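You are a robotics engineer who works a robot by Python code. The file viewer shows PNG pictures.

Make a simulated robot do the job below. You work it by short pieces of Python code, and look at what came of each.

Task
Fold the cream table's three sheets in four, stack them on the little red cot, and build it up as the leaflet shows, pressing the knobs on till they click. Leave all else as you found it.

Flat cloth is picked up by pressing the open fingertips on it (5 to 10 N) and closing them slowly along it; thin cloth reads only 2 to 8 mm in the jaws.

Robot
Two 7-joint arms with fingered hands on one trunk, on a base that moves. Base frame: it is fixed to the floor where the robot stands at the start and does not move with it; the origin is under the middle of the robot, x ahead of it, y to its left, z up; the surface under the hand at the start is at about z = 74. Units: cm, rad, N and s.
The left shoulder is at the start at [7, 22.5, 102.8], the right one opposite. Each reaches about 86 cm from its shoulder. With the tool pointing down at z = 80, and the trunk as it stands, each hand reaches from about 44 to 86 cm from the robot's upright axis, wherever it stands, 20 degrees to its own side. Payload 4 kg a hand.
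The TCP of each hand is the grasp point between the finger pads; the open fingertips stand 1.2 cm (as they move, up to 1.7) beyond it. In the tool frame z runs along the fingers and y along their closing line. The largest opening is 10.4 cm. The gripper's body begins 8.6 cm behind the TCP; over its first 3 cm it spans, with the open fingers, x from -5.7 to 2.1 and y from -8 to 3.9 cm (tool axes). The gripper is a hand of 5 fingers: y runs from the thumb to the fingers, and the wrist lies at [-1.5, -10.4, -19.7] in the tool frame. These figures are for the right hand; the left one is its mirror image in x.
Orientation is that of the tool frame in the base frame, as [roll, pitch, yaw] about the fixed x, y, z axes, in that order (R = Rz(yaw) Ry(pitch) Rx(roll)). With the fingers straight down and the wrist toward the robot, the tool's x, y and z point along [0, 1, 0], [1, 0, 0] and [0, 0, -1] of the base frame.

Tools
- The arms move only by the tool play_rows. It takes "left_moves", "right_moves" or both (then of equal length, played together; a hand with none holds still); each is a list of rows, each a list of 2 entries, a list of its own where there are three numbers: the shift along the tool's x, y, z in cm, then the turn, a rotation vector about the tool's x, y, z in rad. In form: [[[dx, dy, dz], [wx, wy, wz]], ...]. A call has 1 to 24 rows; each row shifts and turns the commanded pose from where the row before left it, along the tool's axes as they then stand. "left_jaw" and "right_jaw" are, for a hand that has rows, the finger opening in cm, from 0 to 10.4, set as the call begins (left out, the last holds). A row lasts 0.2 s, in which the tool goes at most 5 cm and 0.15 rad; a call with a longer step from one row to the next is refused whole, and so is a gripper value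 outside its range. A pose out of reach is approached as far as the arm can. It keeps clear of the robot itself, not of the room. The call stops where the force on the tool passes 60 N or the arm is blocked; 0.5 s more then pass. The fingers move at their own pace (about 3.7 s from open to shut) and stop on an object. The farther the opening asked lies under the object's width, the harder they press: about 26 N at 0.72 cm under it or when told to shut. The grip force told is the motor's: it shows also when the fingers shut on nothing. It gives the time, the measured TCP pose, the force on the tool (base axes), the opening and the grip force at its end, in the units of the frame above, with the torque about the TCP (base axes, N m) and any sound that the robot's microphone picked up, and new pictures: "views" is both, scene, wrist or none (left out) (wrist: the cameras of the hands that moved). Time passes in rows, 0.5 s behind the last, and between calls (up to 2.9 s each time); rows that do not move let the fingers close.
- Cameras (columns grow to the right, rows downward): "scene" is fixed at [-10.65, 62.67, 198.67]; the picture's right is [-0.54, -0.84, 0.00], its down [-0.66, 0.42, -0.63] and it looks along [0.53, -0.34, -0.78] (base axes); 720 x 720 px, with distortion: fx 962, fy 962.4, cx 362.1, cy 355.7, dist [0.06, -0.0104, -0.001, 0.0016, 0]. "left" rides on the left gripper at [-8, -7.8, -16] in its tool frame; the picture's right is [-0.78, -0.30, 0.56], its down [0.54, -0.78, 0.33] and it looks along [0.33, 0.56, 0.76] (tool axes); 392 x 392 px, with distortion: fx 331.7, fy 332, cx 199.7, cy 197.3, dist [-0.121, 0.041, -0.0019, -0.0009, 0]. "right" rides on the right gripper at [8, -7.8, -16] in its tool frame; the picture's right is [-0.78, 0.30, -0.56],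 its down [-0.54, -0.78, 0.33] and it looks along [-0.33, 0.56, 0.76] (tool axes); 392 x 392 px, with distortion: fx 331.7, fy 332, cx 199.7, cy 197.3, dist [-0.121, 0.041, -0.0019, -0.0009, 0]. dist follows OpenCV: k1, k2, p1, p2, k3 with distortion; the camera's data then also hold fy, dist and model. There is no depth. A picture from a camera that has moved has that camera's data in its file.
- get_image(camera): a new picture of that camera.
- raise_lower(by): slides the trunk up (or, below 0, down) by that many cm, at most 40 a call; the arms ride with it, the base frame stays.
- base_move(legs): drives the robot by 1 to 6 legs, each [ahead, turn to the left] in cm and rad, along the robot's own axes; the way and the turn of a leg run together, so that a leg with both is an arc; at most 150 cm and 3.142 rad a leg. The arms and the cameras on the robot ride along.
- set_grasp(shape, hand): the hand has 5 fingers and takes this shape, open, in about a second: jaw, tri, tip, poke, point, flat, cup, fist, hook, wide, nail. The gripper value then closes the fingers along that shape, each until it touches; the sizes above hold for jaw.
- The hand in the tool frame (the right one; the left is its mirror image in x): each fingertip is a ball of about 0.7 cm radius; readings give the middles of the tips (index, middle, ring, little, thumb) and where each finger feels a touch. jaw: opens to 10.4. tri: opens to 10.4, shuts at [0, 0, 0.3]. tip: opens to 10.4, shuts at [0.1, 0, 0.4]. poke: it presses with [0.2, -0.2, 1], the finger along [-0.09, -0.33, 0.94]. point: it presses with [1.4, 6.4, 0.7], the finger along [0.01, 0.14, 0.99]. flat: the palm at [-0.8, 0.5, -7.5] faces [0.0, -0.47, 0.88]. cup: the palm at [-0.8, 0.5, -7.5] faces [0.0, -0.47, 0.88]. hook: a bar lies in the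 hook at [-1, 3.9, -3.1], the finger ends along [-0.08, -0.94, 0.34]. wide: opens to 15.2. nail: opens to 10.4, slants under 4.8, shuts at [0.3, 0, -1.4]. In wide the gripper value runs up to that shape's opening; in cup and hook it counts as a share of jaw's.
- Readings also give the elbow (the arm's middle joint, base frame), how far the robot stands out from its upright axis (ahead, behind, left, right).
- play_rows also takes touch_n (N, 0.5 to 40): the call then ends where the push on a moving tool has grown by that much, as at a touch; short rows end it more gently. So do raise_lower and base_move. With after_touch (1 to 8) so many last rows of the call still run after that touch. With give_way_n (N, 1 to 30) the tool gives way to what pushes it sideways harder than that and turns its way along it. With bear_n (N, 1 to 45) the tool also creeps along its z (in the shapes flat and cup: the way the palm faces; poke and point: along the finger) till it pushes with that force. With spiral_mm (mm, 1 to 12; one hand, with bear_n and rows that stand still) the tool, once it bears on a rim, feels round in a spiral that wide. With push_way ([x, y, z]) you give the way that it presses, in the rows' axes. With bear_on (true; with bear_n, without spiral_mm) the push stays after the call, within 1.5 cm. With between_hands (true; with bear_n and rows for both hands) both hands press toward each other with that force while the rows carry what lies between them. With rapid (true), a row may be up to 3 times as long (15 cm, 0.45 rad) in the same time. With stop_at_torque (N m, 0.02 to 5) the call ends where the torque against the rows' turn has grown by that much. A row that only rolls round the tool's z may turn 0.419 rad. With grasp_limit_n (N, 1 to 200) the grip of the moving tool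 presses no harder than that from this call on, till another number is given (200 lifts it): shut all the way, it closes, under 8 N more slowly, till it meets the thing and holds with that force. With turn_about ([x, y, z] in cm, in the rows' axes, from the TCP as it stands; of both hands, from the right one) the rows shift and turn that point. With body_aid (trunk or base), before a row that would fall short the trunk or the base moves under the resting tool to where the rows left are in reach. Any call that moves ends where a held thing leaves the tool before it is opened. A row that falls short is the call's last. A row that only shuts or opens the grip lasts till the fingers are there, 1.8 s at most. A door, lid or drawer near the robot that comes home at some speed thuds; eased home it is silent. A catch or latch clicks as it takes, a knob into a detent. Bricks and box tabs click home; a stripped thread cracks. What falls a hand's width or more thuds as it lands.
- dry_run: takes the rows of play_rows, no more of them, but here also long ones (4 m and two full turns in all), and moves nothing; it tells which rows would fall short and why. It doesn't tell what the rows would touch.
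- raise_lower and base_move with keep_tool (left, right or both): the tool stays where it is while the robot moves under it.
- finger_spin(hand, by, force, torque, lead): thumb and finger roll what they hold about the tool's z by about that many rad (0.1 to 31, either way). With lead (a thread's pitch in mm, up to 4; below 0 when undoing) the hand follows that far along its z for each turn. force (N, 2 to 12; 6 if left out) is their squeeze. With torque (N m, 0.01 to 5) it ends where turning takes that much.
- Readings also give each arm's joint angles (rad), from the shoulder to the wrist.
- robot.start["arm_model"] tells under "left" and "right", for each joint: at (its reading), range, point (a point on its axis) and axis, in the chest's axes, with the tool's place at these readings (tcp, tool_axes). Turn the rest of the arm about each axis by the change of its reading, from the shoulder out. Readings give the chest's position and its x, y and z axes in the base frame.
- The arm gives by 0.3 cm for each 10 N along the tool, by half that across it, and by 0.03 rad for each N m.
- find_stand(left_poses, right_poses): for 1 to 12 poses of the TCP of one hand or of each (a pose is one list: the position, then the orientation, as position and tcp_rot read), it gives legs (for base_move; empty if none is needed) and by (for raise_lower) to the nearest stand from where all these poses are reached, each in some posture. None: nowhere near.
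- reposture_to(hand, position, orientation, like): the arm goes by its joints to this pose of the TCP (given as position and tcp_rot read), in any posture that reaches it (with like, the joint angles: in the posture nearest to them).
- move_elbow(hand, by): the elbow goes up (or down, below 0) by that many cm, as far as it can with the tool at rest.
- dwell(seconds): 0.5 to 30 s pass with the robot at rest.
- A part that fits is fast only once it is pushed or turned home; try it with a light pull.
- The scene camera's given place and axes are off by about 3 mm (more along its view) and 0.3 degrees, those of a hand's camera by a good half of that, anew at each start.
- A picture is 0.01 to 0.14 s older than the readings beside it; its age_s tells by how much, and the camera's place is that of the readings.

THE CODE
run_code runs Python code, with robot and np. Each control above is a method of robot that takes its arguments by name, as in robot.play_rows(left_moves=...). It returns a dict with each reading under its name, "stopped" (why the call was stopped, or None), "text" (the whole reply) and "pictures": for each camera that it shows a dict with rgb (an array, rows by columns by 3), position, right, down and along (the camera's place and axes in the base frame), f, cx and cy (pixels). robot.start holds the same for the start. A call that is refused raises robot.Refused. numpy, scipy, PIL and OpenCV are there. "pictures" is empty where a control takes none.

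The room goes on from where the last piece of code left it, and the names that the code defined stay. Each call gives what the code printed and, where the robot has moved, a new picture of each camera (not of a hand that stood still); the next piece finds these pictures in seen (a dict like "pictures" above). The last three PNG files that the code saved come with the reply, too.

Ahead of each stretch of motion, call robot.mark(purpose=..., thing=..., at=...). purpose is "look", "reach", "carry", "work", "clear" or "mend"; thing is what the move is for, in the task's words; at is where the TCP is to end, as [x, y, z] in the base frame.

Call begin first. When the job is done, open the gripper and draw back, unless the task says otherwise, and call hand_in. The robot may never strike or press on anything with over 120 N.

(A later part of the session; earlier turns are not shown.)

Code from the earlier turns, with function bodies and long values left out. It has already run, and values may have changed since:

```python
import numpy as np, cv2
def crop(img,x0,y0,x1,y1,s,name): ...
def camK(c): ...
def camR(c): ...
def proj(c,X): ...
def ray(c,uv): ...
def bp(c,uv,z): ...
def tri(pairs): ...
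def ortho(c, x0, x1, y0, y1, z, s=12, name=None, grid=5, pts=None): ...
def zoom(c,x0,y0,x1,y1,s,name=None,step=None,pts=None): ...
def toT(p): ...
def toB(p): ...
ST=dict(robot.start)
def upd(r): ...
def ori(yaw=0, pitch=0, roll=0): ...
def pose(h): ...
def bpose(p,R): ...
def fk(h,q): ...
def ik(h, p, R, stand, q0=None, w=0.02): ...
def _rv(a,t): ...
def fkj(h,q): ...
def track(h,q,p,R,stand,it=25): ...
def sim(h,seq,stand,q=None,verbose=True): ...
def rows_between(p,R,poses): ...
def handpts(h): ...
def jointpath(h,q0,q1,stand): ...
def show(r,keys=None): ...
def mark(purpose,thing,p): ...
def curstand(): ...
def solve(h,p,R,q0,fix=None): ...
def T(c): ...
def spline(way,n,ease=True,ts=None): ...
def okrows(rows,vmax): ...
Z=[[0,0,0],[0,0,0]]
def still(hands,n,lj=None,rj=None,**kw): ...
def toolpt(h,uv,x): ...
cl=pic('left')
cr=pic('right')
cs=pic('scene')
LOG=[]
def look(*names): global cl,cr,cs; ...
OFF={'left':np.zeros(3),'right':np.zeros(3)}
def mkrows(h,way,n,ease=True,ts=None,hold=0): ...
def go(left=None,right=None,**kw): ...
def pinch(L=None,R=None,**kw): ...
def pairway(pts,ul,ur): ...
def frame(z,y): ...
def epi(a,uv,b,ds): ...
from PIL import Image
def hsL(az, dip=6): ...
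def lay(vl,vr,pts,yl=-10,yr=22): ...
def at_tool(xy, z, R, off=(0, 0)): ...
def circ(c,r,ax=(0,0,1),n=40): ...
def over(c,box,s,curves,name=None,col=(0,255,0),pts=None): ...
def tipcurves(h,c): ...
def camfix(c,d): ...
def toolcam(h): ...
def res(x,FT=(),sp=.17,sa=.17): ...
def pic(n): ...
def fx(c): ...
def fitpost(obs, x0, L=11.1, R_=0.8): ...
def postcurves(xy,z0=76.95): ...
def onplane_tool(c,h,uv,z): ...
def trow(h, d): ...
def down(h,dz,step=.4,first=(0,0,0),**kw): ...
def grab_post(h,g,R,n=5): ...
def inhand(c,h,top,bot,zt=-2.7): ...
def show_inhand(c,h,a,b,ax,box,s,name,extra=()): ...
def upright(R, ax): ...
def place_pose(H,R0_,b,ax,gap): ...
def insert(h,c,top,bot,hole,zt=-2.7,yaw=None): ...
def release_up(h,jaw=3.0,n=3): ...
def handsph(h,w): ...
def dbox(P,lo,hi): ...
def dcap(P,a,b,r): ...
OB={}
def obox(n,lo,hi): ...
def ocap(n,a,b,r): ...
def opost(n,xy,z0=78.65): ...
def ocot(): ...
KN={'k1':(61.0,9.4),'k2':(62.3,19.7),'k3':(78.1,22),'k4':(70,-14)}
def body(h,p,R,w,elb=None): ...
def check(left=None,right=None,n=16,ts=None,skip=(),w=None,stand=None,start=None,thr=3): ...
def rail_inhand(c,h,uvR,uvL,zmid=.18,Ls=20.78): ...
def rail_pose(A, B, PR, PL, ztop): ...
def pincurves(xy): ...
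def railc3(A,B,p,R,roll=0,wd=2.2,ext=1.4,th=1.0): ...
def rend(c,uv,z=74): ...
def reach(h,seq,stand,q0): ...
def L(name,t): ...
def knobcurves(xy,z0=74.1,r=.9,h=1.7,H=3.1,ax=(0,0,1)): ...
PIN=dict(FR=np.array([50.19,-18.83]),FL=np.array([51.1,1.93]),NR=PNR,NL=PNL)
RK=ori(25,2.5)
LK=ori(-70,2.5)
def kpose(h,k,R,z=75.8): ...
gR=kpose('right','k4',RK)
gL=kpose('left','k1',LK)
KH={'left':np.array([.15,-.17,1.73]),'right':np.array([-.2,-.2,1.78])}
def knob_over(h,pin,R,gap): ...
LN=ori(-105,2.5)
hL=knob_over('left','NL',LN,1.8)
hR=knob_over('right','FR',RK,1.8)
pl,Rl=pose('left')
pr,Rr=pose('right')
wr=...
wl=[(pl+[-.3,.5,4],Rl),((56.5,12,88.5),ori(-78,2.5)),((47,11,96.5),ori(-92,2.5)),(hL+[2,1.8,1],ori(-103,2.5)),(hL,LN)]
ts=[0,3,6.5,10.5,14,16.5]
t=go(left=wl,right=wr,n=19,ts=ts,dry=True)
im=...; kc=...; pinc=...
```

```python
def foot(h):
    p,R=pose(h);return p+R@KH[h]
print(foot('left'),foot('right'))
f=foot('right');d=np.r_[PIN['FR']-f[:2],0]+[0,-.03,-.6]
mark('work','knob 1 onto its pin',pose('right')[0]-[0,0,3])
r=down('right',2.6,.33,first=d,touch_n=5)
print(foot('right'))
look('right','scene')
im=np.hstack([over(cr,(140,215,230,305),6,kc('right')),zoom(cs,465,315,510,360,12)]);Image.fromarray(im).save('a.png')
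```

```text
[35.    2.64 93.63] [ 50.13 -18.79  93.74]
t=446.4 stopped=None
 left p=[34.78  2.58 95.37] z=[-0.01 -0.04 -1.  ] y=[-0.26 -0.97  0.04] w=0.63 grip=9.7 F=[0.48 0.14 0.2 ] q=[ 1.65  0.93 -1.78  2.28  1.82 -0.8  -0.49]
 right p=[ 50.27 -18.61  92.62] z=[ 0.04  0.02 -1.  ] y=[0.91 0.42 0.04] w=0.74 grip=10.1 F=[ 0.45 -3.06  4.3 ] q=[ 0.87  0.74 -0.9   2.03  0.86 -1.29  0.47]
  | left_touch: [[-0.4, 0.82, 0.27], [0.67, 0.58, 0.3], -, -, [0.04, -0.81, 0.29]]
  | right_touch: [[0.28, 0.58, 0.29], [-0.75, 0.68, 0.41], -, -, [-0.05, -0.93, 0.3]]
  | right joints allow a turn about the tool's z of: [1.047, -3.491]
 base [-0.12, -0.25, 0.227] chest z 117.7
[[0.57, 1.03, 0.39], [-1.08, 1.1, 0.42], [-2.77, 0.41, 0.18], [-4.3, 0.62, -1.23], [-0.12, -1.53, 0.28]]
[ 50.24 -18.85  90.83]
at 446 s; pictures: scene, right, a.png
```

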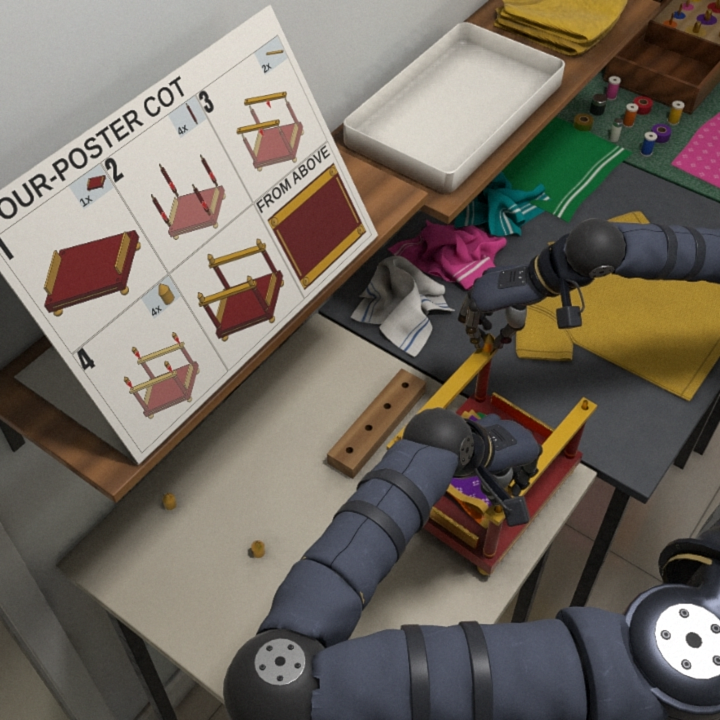

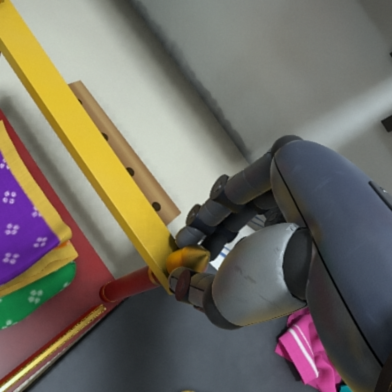

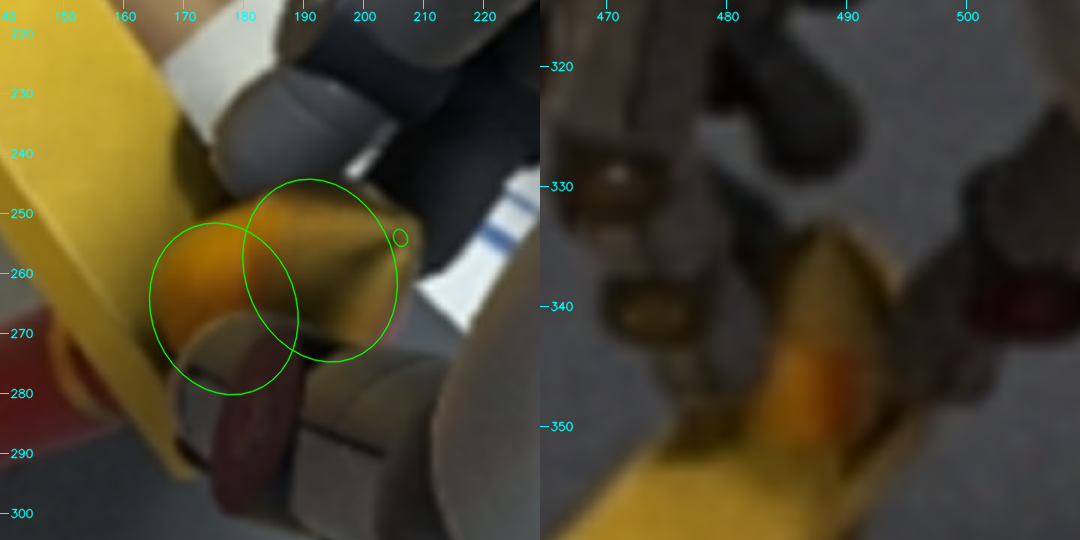

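```python
r=still(['right'],8,rj=0,bear_n=13,grasp_limit_n=12)
print(foot('right'),ST['right_fingertips'])
print([l for l in r['text'].split('\n') if 'sound' in l or 'click' in l or 'heard' in l])
look('right','scene')
im=np.hstack([over(cr,(140,215,230,305),6,kc('right')),zoom(cs,465,315,510,360,12)]);Image.fromarray(im).save('a.png')
```

```text
t=448.2 stopped=None
 left p=[34.73  2.61 95.38] z=[-0.01 -0.04 -1.  ] y=[-0.26 -0.97  0.04] w=0.63 grip=9.7 F=[0.61 0.2  0.3 ] q=[ 1.65  0.93 -1.78  2.28  1.82 -0.8  -0.49]
 right p=[ 50.35 -18.54  92.24] z=[ 0.05  0.02 -1.  ] y=[0.91 0.42 0.05] w=0.70 grip=12.0 F=[ 0.07 -1.52 12.  ] q=[ 0.86  0.74 -0.9   2.02  0.85 -1.28  0.47]
  | left_mean force: [0.48, 0.36, 0.2]
  | left_touch: [[-0.47, 0.8, 0.32], [0.8, 0.62, 0.25], -, -, [-0.02, -0.95, 0.3]]
  | right_mean force: [0.84, -1.68, 9.59]
  | right_touch: [[0.39, 0.46, 0.3], [-0.79, 0.82, 0.34], -, -, [-0.19, -0.92, 0.33]]
  | right joints allow a turn about the tool's z of: [2.269, -3.491]
 base [-0.12, -0.25, 0.227] chest z 117.7
[ 50.33 -18.77  90.45] [[0.57, 0.81, 0.38], [-1.08, 1.1, 0.42], [-2.77, 0.41, 0.18], [-4.3, 0.62, -1.23], [-0.2, -1.44, 0.33]]
[]
at 448 s; pictures: scene, right, a.png
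```

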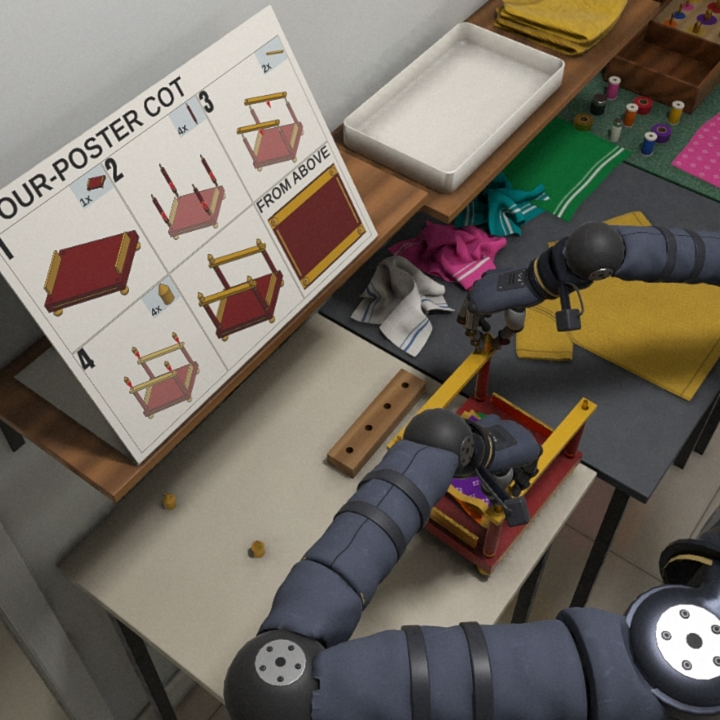

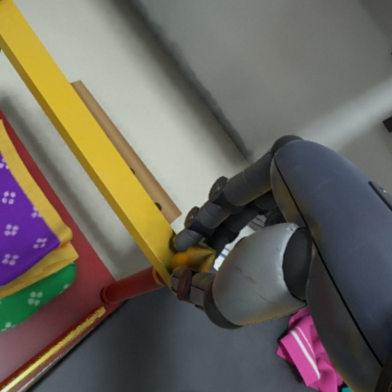

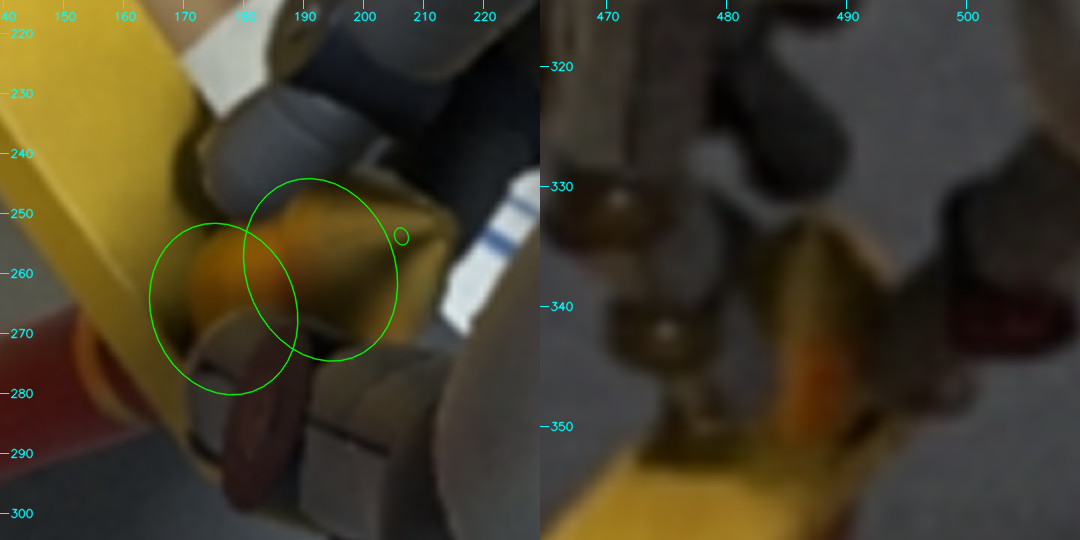

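```python
def cone_pose(h,pin,R,zfoot=90.9,hh=2.72):
    s=1 if h=='right' else -1
    return np.array([*PIN[pin],zfoot+hh])-R@np.array([-.18*s,-.05,.36])
g=cone_pose('right','FR',RK);print(g,pose('right')[0])
mark('work','knob 1, pressing it on',g)
OFF['right']=np.array([0,0,-.55])
pr,Rr=pose('right')
go(right=[(pr+[0,0,.05],RK),(g,RK)],n=6,ts=[0,3,6],rj=1.7)
r=still(['right'],5,rj=0,grasp_limit_n=11);print(ST['right_fingertips'])
look('right','scene')
im=np.hstack([zoom(cr,140,215,230,305,6),zoom(cs,465,310,510,355,12)]);Image.fromarray(im).save('a.png')
```

```text
[ 50.14 -18.65  93.98] [ 50.35 -18.54  92.24]
t=449.8 stopped=None
 left p=[34.83  2.57 95.37] z=[-0.01 -0.04 -1.  ] y=[-0.26 -0.97  0.04] w=0.63 grip=9.8 F=[0.75 0.57 0.7 ] q=[ 1.65  0.93 -1.78  2.28  1.83 -0.8  -0.49]
 right p=[ 50.18 -18.71  93.78] z=[ 0.03  0.02 -1.  ] y=[0.9  0.43 0.04] w=1.66 grip=0.0 F=[-1.2  -0.62  0.1 ] q=[ 0.89  0.74 -0.89  2.03  0.9  -1.31  0.46]
  | left_touch: [[-0.45, 0.82, 0.24], [0.71, 0.68, 0.38], -, -, [0.04, -0.91, 0.3]]
  | right joints allow a turn about the tool's z of: [2.269, -3.491]
 base [-0.12, -0.25, 0.227] chest z 117.7
t=451.6 stopped=None
 left p=[34.82  2.58 95.36] z=[-0.01 -0.04 -1.  ] y=[-0.26 -0.97  0.04] w=0.78 grip=10.0 F=[0.75 0.57 0.6 ] q=[ 1.65  0.93 -1.78  2.28  1.83 -0.8  -0.49]
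 right p=[ 50.19 -18.68  93.9 ] z=[ 0.03  0.02 -1.  ] y=[0.9  0.43 0.04] w=0.07 grip=5.6 F=[-1.22 -0.4   3.1 ] q=[ 0.9   0.74 -0.89  2.03  0.9  -1.32  0.46]
  | left_mean force: [0.52, 0.75, 0.69]
  | left_touch: [[-0.42, 0.8, 0.3], [0.71, 0.75, 0.34], -, -, [0.0, -0.87, 0.14]]
  | right_mean force: [-0.95, -0.83, 2.1]
  | right_touch: [[0.18, 0.55, 0.67], [-0.66, 0.82, 1.27], -, -, [-0.12, -0.53, 0.74]]
  | right joints allow a turn about the tool's z of: [2.269, -3.491]
 base [-0.12, -0.25, 0.227] chest z 117.7
[[0.66, 0.83, 0.39], [-1.18, 1.01, 0.5], [-2.84, 0.21, 0.05], [-4.34, 0.39, -1.18], [0.0, -0.98, 0.33]]
at 452 s; pictures: scene, right, a.png
```

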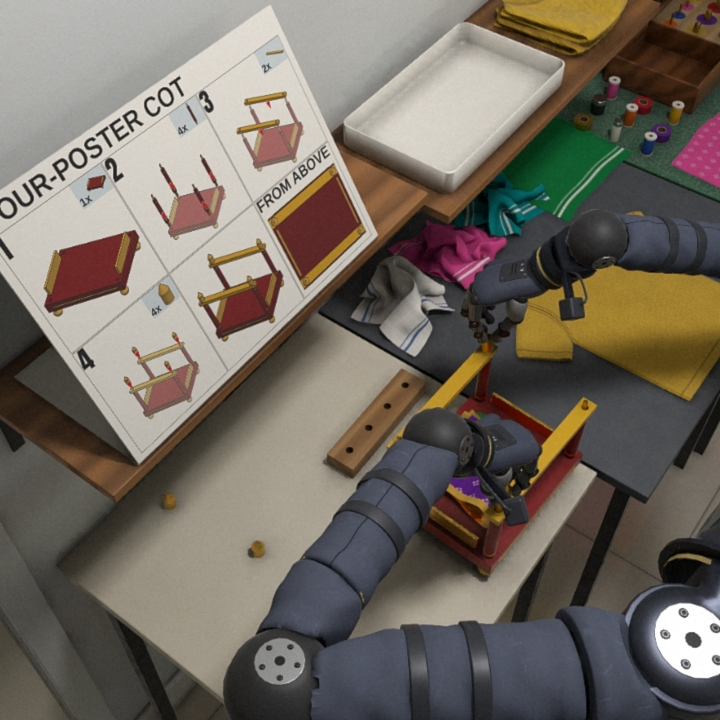

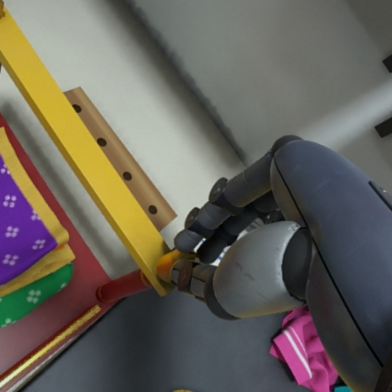

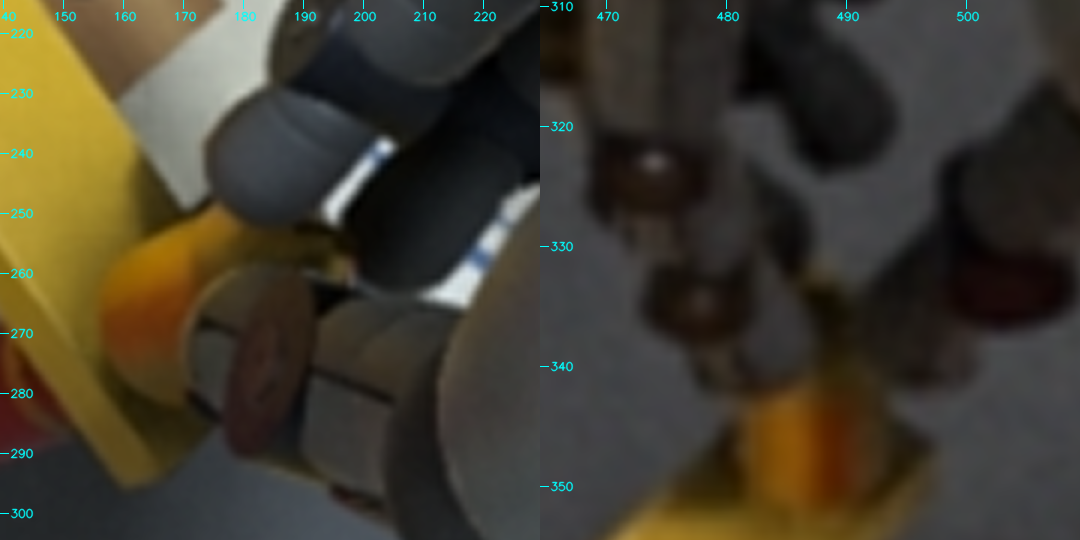

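```python
import inspect
print(pose('left'), pose('right'), OFF)
```

```text
(array([34.82,  2.58, 95.36]), array([[ 0.97, -0.26, -0.01],
       [-0.26, -0.97, -0.04],
       [ 0.  ,  0.04, -1.  ]])) (array([ 50.19, -18.68,  93.9 ]), array([[-0.43,  0.9 ,  0.03],
       [ 0.9 ,  0.43,  0.02],
       [ 0.  ,  0.04, -1.  ]])) {'left': array([0., 0., 0.]), 'right': array([0., 0., 0.])}
at 452 s; pictures: none, as the robot has not moved
```

```python
mark('work','knob',pose('right')[0]+[0,0,-.3])
r=still(['right'],8,bear_n=25)
print(r['text'])
```

```text
t=453.6 stopped=None
 left p=[34.61  2.65 95.42] z=[-0.01 -0.04 -1.  ] y=[-0.26 -0.97  0.04] w=0.78 grip=10.2 F=[0.56 0.64 0.2 ] q=[ 1.65  0.93 -1.78  2.28  1.82 -0.8  -0.49]
 right p=[ 50.21 -18.55  93.46] z=[ 0.05  0.02 -1.  ] y=[0.9  0.43 0.06] w=0.18 grip=4.7 F=[-1.02 -0.15 24.7 ] q=[ 0.88  0.74 -0.89  2.03  0.87 -1.29  0.46]
  | left_mean force: [0.33, 0.78, 0.29]
  | left_touch: [[-0.45, 0.79, 0.26], [0.75, 0.61, 0.22], -, -, [-0.04, -0.76, 0.26]]
  | right_mean force: [-0.76, -0.47, 19.07]
  | right_touch: [[0.25, 0.6, 0.7], [-0.8, 0.9, 1.15], -, -, [-0.21, -0.52, 0.62]]
  | right joints allow a turn about the tool's z of: [2.269, -3.491]
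  | heard: snap
 base [-0.12, -0.25, 0.227] chest z 117.7
t: 453.6
left_position: [31.44, 14.7, 95.42]
left_tcp_rot: [3.1, -0.002, 0.1]
left_contact_force: [0.3, 0.8, 0.2]
left_mean force: [0.33, 0.78, 0.29]
left_ft_torque: [-0.12, -0.01, -0.03]
left_width: 0.78
left_grip_force: 10.2
left_shape: jaw
left_fingertips: [[-0.75, 1.11, 0.45], [1.09, 0.94, 0.35], [2.74, 0.4, -0.08], [4.2, 0.58, -1.33], [0.0, -1.39, 0.31]]
left_touch: [[-0.45, 0.79, 0.26], [0.75, 0.61, 0.22], -, -, [-0.04, -0.76, 0.26]]
left_joint angles: [1.651, 0.925, -1.777, 2.276, 1.824, -0.799, -0.492]
left_elbow: [17.0, 52.8, 119.0]
right_position: [53.53, 0.38, 93.46]
right_tcp_rot: [3.086, 0.004, 2.372]
right_contact_force: [-0.9, -0.5, 24.7]
right_mean force: [-0.76, -0.47, 19.07]
right_ft_torque: [0.02, -0.09, -0.03]
right_width: 0.18
right_grip_force: 4.7
right_shape: jaw
right_fingertips: [[0.66, 0.83, 0.39], [-1.17, 1.01, 0.44], [-2.84, 0.21, 0.05], [-4.34, 0.39, -1.18], [-0.04, -0.85, 0.27]]
right_touch: [[0.25, 0.6, 0.7], [-0.8, 0.9, 1.15], -, -, [-0.21, -0.52, 0.62]]
right_joint angles: [0.88, 0.744, -0.888, 2.033, 0.874, -1.293, 0.459]
right_elbow: [36.4, -36.4, 102.5]
right joints allow a turn about the tool's z of: [2.269, -3.491]
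trunk travel left (down, up): [-67.2, 26.8]
robot x, y, heading: [-0.12, -0.25, 0.227]
stands out: [58.0, 27.0, 55.0, 51.0]
chest position: [-0.28, 0.01, 117.71]
chest axes: [[0.9744, 0.2246, 0.0027], [-0.2246, 0.9744, -0.0006], [-0.0027, 0.0, 1.0]]
heard: snap
at 454 s; pictures: scene, right
```

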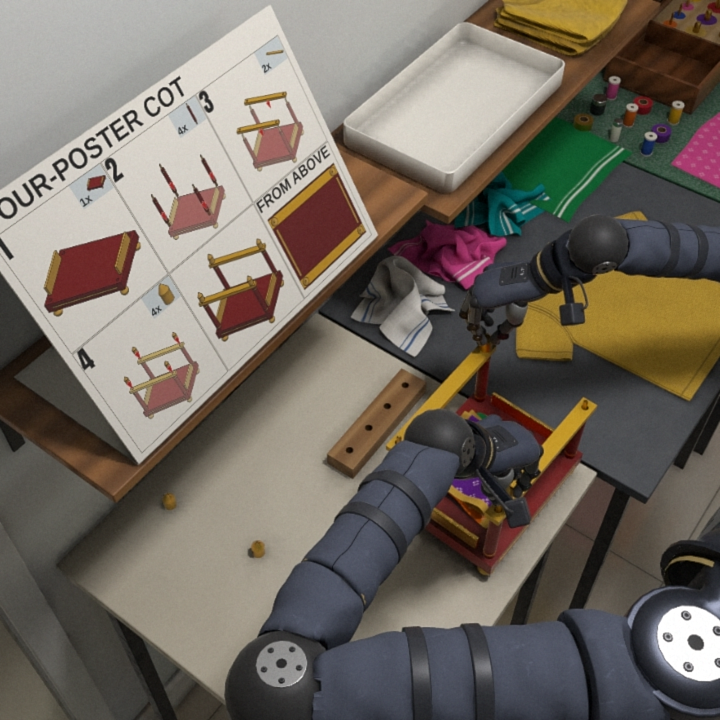

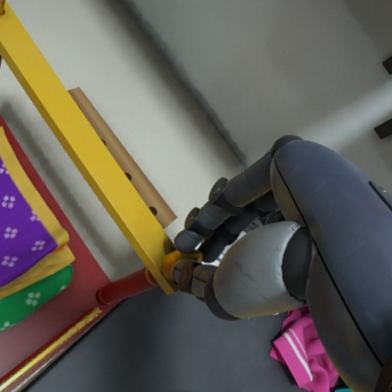

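```python
look('right'); cr_before=cr
p,R=pose('right')
OFF['right']=np.array([0,0,-.7])
tgt=p+np.array([-.2,-.6,4.0])
mark('clear','knob',tgt)
r=go(right=[(p+[0,0,1.5],R),(tgt,R)],n=5,rj=3.0)
look()
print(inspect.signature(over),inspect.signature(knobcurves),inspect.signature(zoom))
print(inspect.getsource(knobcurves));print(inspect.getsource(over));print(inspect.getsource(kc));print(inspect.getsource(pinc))
```

```text
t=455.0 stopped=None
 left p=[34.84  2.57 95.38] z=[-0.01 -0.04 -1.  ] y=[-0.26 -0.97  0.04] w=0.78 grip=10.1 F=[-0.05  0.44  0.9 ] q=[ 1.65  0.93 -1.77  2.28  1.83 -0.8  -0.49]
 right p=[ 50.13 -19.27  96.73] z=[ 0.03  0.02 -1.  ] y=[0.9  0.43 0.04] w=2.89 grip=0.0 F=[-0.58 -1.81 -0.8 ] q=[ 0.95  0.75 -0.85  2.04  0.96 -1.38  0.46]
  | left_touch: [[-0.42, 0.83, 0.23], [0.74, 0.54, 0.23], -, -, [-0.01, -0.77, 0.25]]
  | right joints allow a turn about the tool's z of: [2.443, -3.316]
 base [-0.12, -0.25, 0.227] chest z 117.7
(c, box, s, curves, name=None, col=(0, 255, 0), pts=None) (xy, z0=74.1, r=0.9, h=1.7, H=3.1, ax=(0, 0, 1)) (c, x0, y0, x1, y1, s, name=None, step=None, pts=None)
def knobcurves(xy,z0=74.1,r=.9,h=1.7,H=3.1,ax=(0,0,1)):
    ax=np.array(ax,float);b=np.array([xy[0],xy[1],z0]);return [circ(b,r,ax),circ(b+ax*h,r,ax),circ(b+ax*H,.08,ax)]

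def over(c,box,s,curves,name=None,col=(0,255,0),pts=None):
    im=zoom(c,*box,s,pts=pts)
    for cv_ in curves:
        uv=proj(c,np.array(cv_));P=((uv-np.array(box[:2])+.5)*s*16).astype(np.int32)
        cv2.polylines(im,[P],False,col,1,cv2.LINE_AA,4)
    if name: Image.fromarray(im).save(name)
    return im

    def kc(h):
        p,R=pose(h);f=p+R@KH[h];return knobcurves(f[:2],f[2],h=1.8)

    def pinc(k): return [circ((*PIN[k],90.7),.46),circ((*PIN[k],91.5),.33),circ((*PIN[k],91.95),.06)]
at 455 s; pictures: scene, right
```

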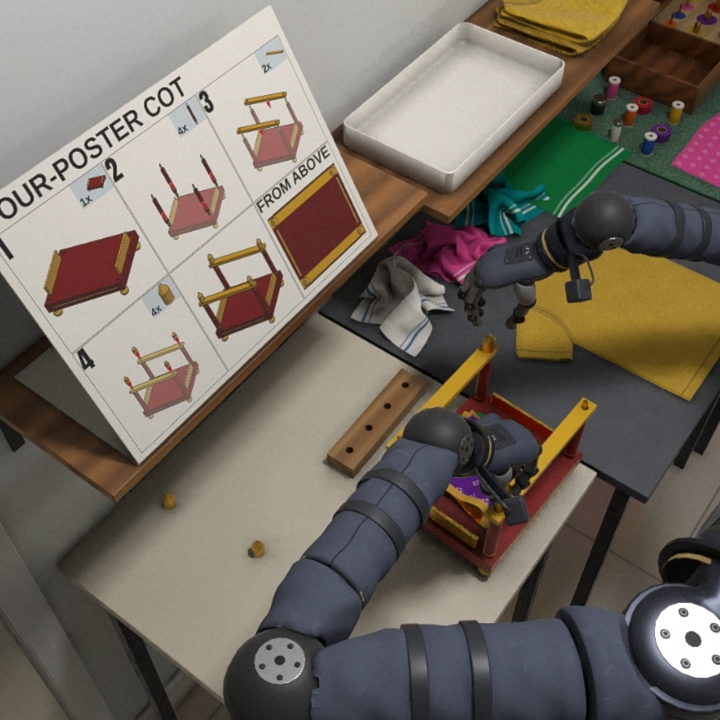

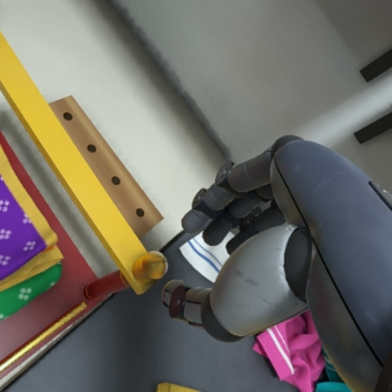

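```python
uv=proj(cr,np.array([[*PIN['FR'],92]]))[0].astype(int);b=(uv[0]-35,uv[1]-35,uv[0]+35,uv[1]+35)
a=over(cr,b,10,knobcurves(PIN['FR'],90.7,h=1.8))
a0=zoom(cr,*b,10)
uv=proj(cs,np.array([[*PIN['FR'],92]]))[0].astype(int);b=(uv[0]-20,uv[1]-20,uv[0]+20,uv[1]+20)
a2=over(cs,b,17,knobcurves(PIN['FR'],90.7,h=1.8))
Image.fromarray(np.hstack([a,a0])).save('a.png');Image.fromarray(a2).save('b.png')
uv=proj(cl,np.array([[*PIN['NL'],92.5]]))[0].astype(int);b=(uv[0]-45,uv[1]-45,uv[0]+45,uv[1]+45)
a=over(cl,b,8,kc('left')+pinc('NL'));a0=zoom(cl,*b,8)
Image.fromarray(np.hstack([a,a0])).save('c.png')
print(foot('left'),PIN['NL'])
```

```text
[35.01  2.63 93.64] [35.11  2.69]
at 455 s; pictures: a.png, b.png, c.png
```

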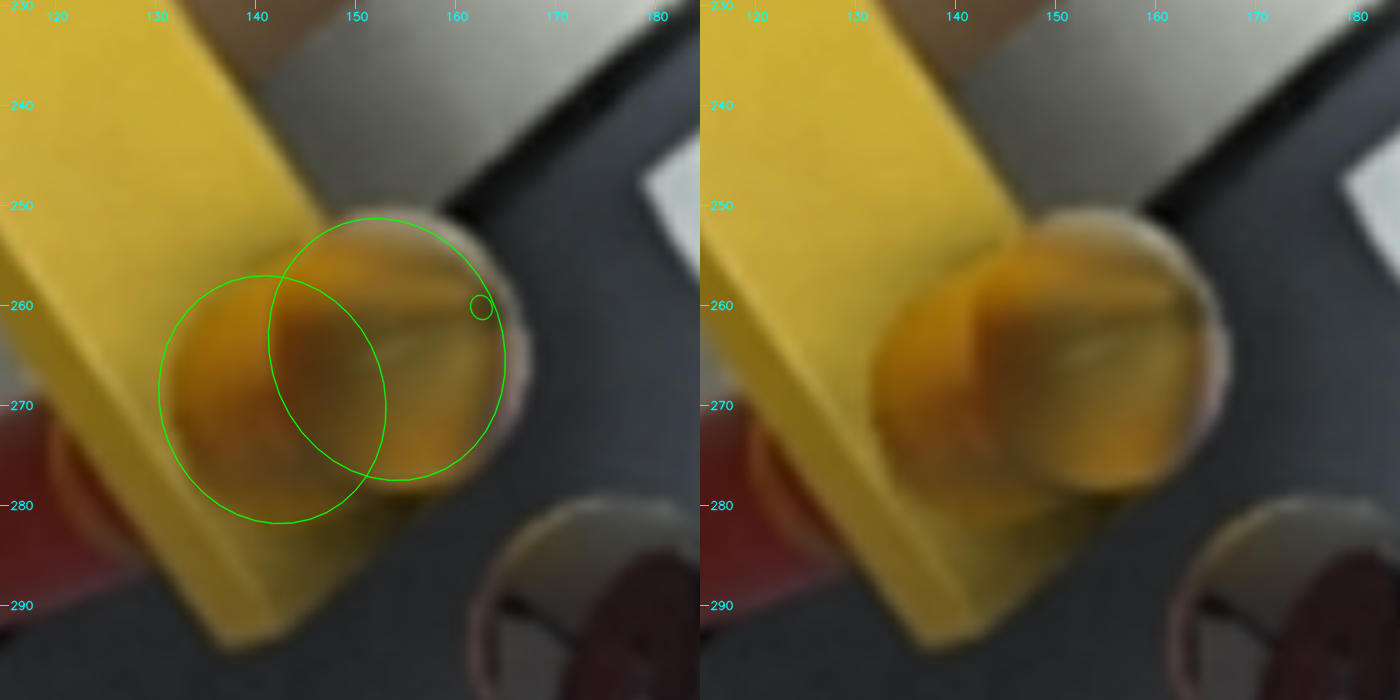

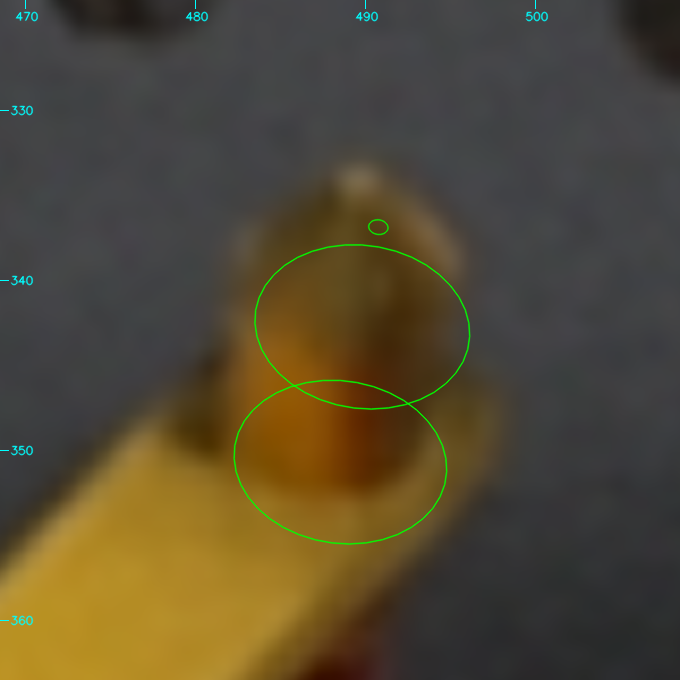

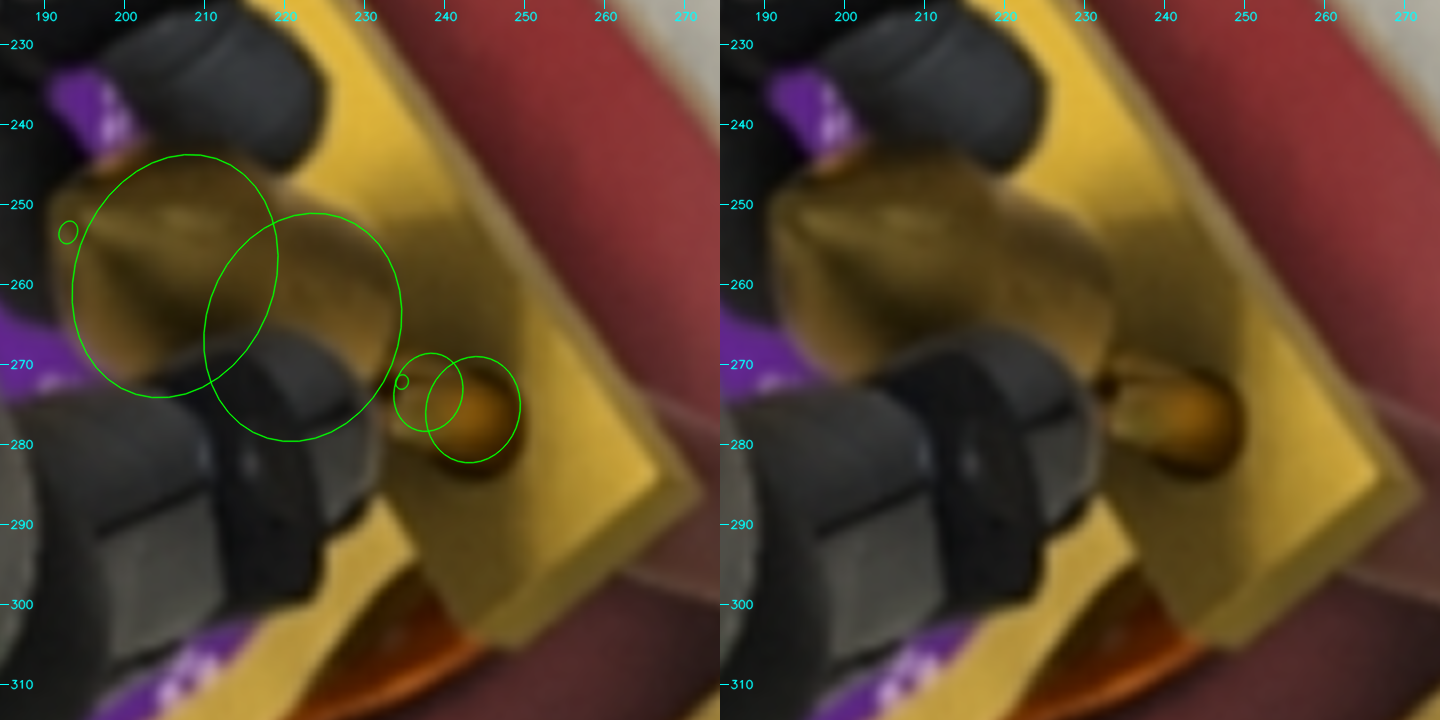

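```python
print(tri([(cr,(163.5,259.5)),(cs,(489.5,334))]))
ims=[]
for c in LOG[-16:]:
    if c['name']=='right' and c['t']>=446:
        uv=proj(c,np.array([[*PIN['FR'],91.5]]))[0].astype(int);b=(uv[0]-30,uv[1]-30,uv[0]+30,uv[1]+30)
        ims.append(over(c,b,6,knobcurves(PIN['FR'],90.7,h=1.8)[:1]))
Image.fromarray(np.hstack(ims)).save('a.png')
ims=[]
for c in LOG[-24:]:
    if c['name']=='scene':
        print(c['t'])
        ims.append(over(c,(470,325,510,365),9,[]))
Image.fromarray(np.hstack(ims[-5:])).save('b.png')
```

```text
(array([ 50.35, -18.87,  94.02]), [0.18, 0.18])
428.1
428.1
434.7
444.1
446.4
448.2
451.6
455.0
at 455 s; pictures: a.png, b.png
```

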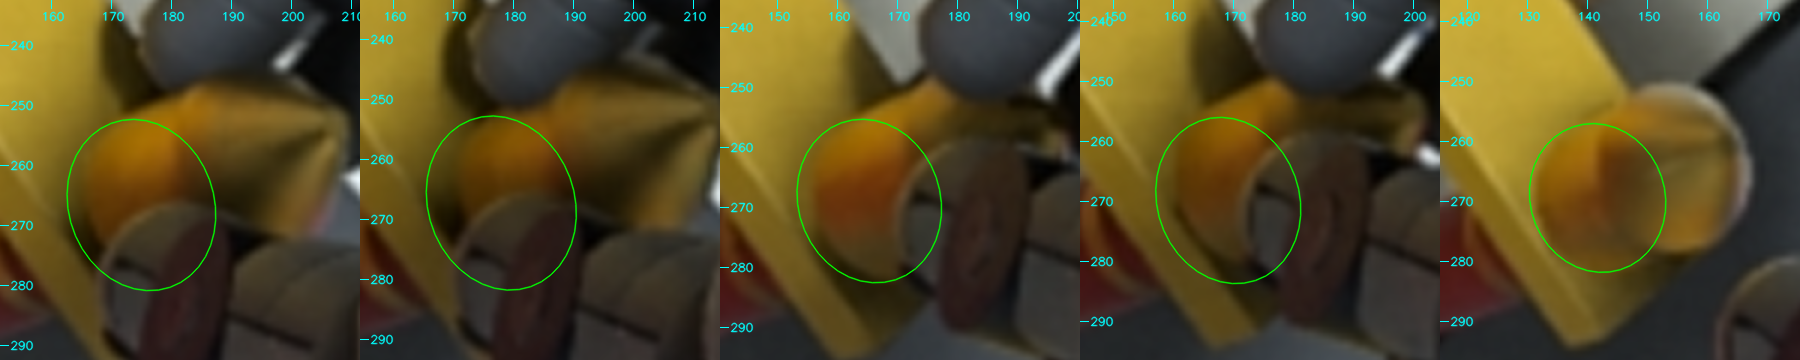

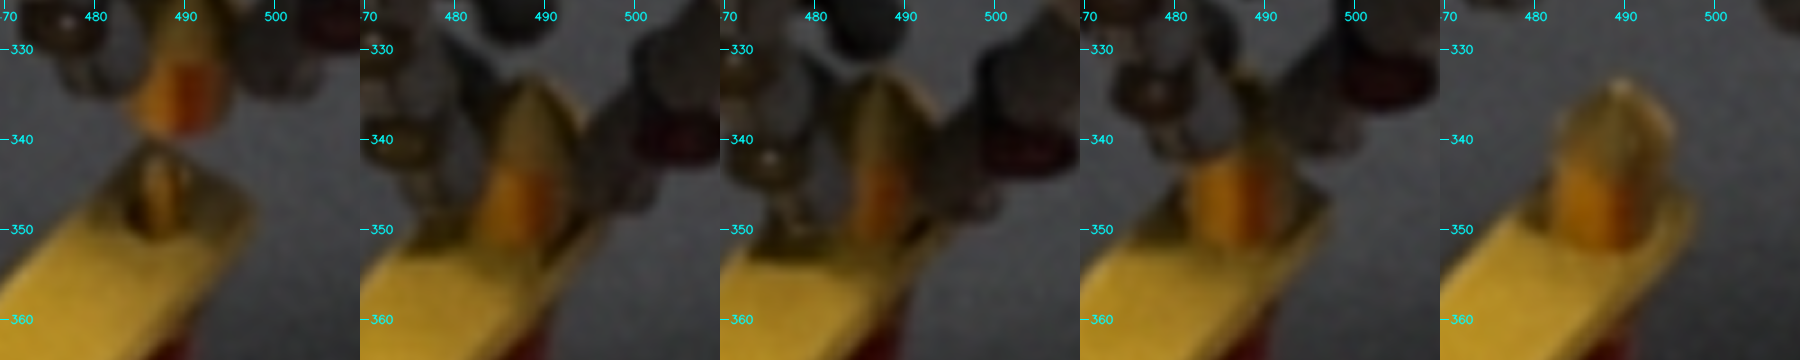

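```python
pb=bp(cl,np.array([[243.7,277.3]]),90.7)[0];kf=bp(cl,np.array([[221.7,264.3]]),93.64)[0]
print(pb,kf,foot('left'),pb-kf)
ims=[]
for c in LOG[-24:]:
    if c['name']=='left':
        print(c['t'],c['position'])
        uv=proj(c,np.array([[*PIN['NL'],91.5]]))[0].astype(int);b=(uv[0]-20,uv[1]-20,uv[0]+20,uv[1]+20)
        if min(b)>0 and max(b)<392: ims.append(over(c,b,10,pinc('NL')))
Image.fromarray(np.hstack(ims[-4:])).save('a.png')
```

```text
[35.17  2.79 90.7 ] [34.99  2.56 93.64] [35.01  2.63 93.64] [ 0.17  0.23 -2.94]
424.3 [ 26.45 -16.42 110.39]
425.6 [ 25.9  -16.25 109.16]
428.1 [ 25.87 -16.28 106.25]
434.7 [50.35 14.42 95.7 ]
439.6 [50.36 14.48 91.57]
444.1 [ 29.39  12.86 111.12]
455.0 [ 29.4   12.85 111.13]
at 455 s; pictures: a.png
```

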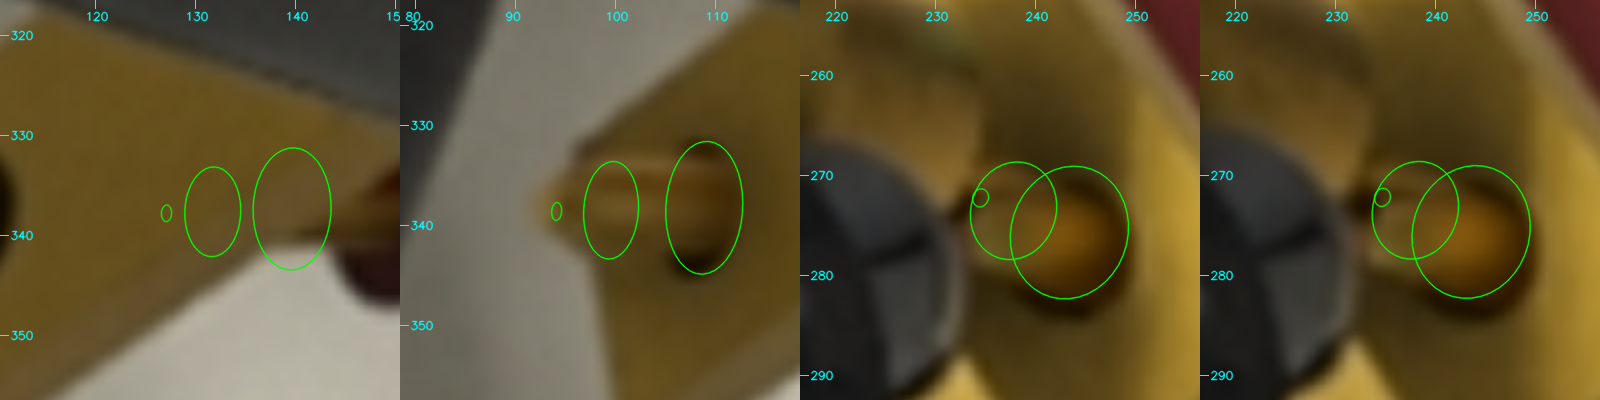

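```python
p,R=pose('left')
mark('carry','knob',p+[.15,.19,-2.75])
r=down('left',2.5,.33,first=(.15,.19,-.6),touch_n=5)
print(foot('left'))
look('left','scene')
uv=proj(cl,np.array([[*PIN['NL'],92]]))[0].astype(int);b=(uv[0]-45,uv[1]-45,uv[0]+45,uv[1]+45)
a=over(cl,b,8,knobcurves(PIN['NL']+np.array([.05,.08]),90.9,h=1.8));a0=zoom(cl,*b,8)
Image.fromarray(np.hstack([a,a0])).save('c.png')
```

```text
t=457.4 stopped=None
 left p=[34.99  2.71 92.44] z=[-0.01 -0.04 -1.  ] y=[-0.26 -0.97  0.04] w=0.78 grip=10.3 F=[ 0.36 -0.46  5.1 ] q=[ 1.58  0.92 -1.81  2.25  1.76 -0.76 -0.52]
 right p=[ 50.1  -19.26  96.7 ] z=[ 0.03  0.02 -1.  ] y=[0.9  0.43 0.04] w=2.92 grip=0.0 F=[-0.48 -1.85 -0.6 ] q=[ 0.95  0.75 -0.85  2.04  0.96 -1.38  0.46]
  | left_touch: [[-0.41, 0.66, 0.31], [0.71, 0.64, 0.19], -, -, [-0.02, -0.9, 0.17]]
  | left joints allow a turn about the tool's z of: [3.142, -0.698]
 base [-0.12, -0.25, 0.227] chest z 117.7
[[-0.77, 1.13, 0.42], [1.06, 0.94, 0.39], [2.74, 0.4, -0.08], [4.2, 0.58, -1.33], [0.0, -1.39, 0.31]]
[35.16  2.76 90.7 ]
at 457 s; pictures: scene, left, c.png
```

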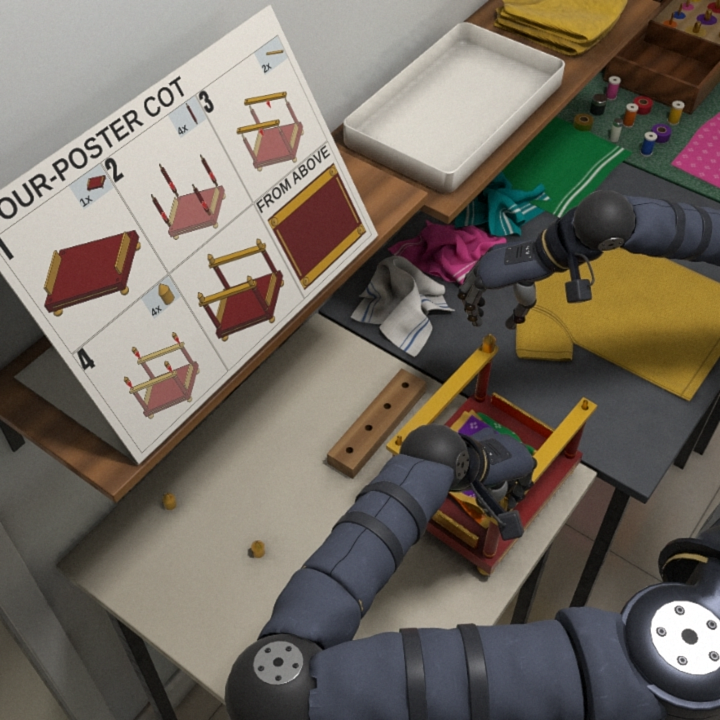

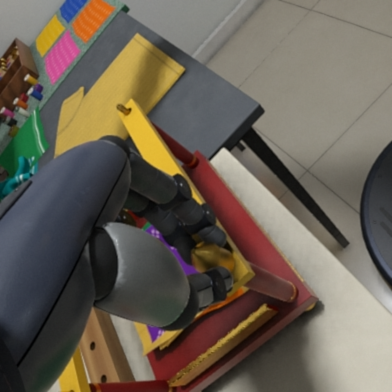

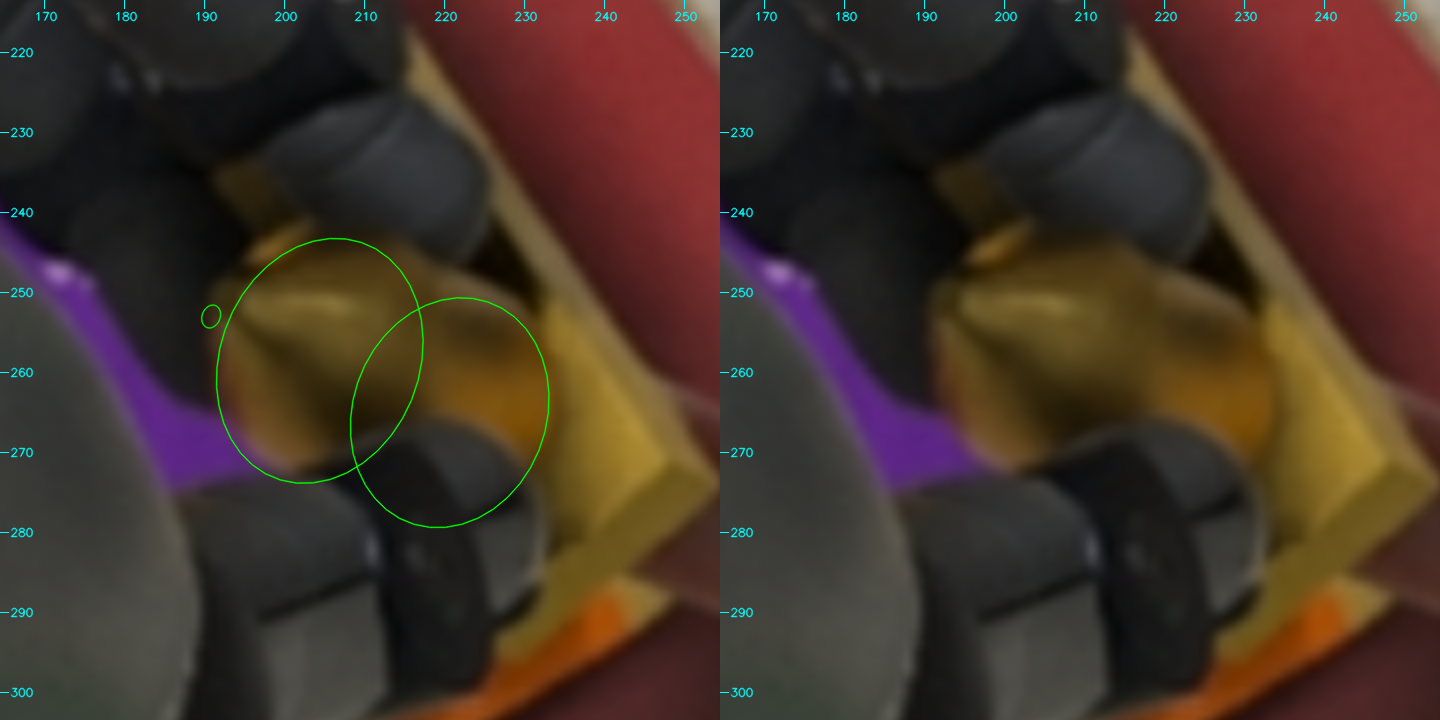

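```python
PIN['NL']=np.array([35.15,2.73])
p,R=pose('left');OFF['left']=np.array([0,0,-.17])
cp=cone_pose('left','NL',LN,zfoot=90.8);print(cp)
mark('reach','knob',cp)
still(['left'],2,lj=1.7)
go(left=[(cp,LN)],n=3)
r=still(['left'],7,lj=0,grasp_limit_n=11)
print(ST['left_fingertips'])
look('left')
uv=proj(cl,np.array([[*PIN['NL'],92]]))[0].astype(int);b=(uv[0]-45,uv[1]-45,uv[0]+45,uv[1]+45)
a=over(cl,b,8,knobcurves(PIN['NL'],90.8,h=1.8));a0=zoom(cl,*b,8)
Image.fromarray(np.hstack([a,a0])).save('c.png')
```

```text
[34.97  2.74 93.88]
t=459.0 stopped=None
 left p=[35.    2.71 92.42] z=[-0.01 -0.04 -1.  ] y=[-0.26 -0.97  0.04] w=1.63 grip=0.0 F=[-0.22 -0.02  0.6 ] q=[ 1.58  0.92 -1.81  2.25  1.76 -0.76 -0.51]
 right p=[ 50.13 -19.26  96.68] z=[ 0.03  0.02 -1.  ] y=[0.9  0.43 0.04] w=2.92 grip=0.0 F=[-0.58 -1.81 -0.8 ] q=[ 0.95  0.75 -0.85  2.04  0.96 -1.38  0.46]
  | left_mean force: [-0.16, -0.11, 1.35]
  | right_mean force: [0.16, -1.89, -0.77]
  | left joints allow a turn about the tool's z of: [3.142, -0.698]
 base [-0.12, -0.25, 0.227] chest z 117.7
t=460.0 stopped=None
 left p=[34.99  2.8  93.93] z=[-0.01 -0.04 -1.  ] y=[-0.26 -0.97  0.04] w=1.66 grip=0.1 F=[-0.96 -0.28 -0.2 ] q=[ 1.61  0.93 -1.78  2.27  1.79 -0.79 -0.51]
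 right p=[ 50.13 -19.26  96.67] z=[ 0.03  0.02 -1.  ] y=[0.9  0.43 0.04] w=2.92 grip=0.1 F=[-0.67 -1.78 -0.7 ] q=[ 0.95  0.75 -0.85  2.04  0.96 -1.38  0.46]
  | left joints allow a turn about the tool's z of: [3.142, -0.698]
 base [-0.12, -0.25, 0.227] chest z 117.7
t=462.4 stopped=None
 left p=[34.98  2.77 94.06] z=[-0.01 -0.04 -1.  ] y=[-0.26 -0.97  0.04] w=0.04 grip=5.2 F=[-0.43 -0.58  3.3 ] q=[ 1.61  0.93 -1.78  2.27  1.79 -0.79 -0.51]
 right p=[ 50.11 -19.26  96.68] z=[ 0.03  0.02 -1.  ] y=[0.9  0.43 0.04] w=2.92 grip=0.0 F=[-0.61 -1.91 -0.6 ] q=[ 0.95  0.75 -0.85  2.04  0.96 -1.38  0.46]
  | left_mean force: [-0.47, -0.75, 2.01]
  | left_touch: [[-0.25, 0.4, 0.79], [0.77, 0.82, 1.31], -, -, [-0.03, -0.27, 0.71]]
  | right_mean force: [0.17, -1.89, -0.76]
  | left joints allow a turn about the tool's z of: [3.142, -0.698]
 base [-0.12, -0.25, 0.227] chest z 117.7
[[-0.61, 0.84, 0.47], [1.09, 0.98, 0.46], [2.87, 0.42, 0.02], [4.2, 0.52, -1.33], [-0.12, -0.85, 0.29]]
at 462 s; pictures: scene, left, c.png
```

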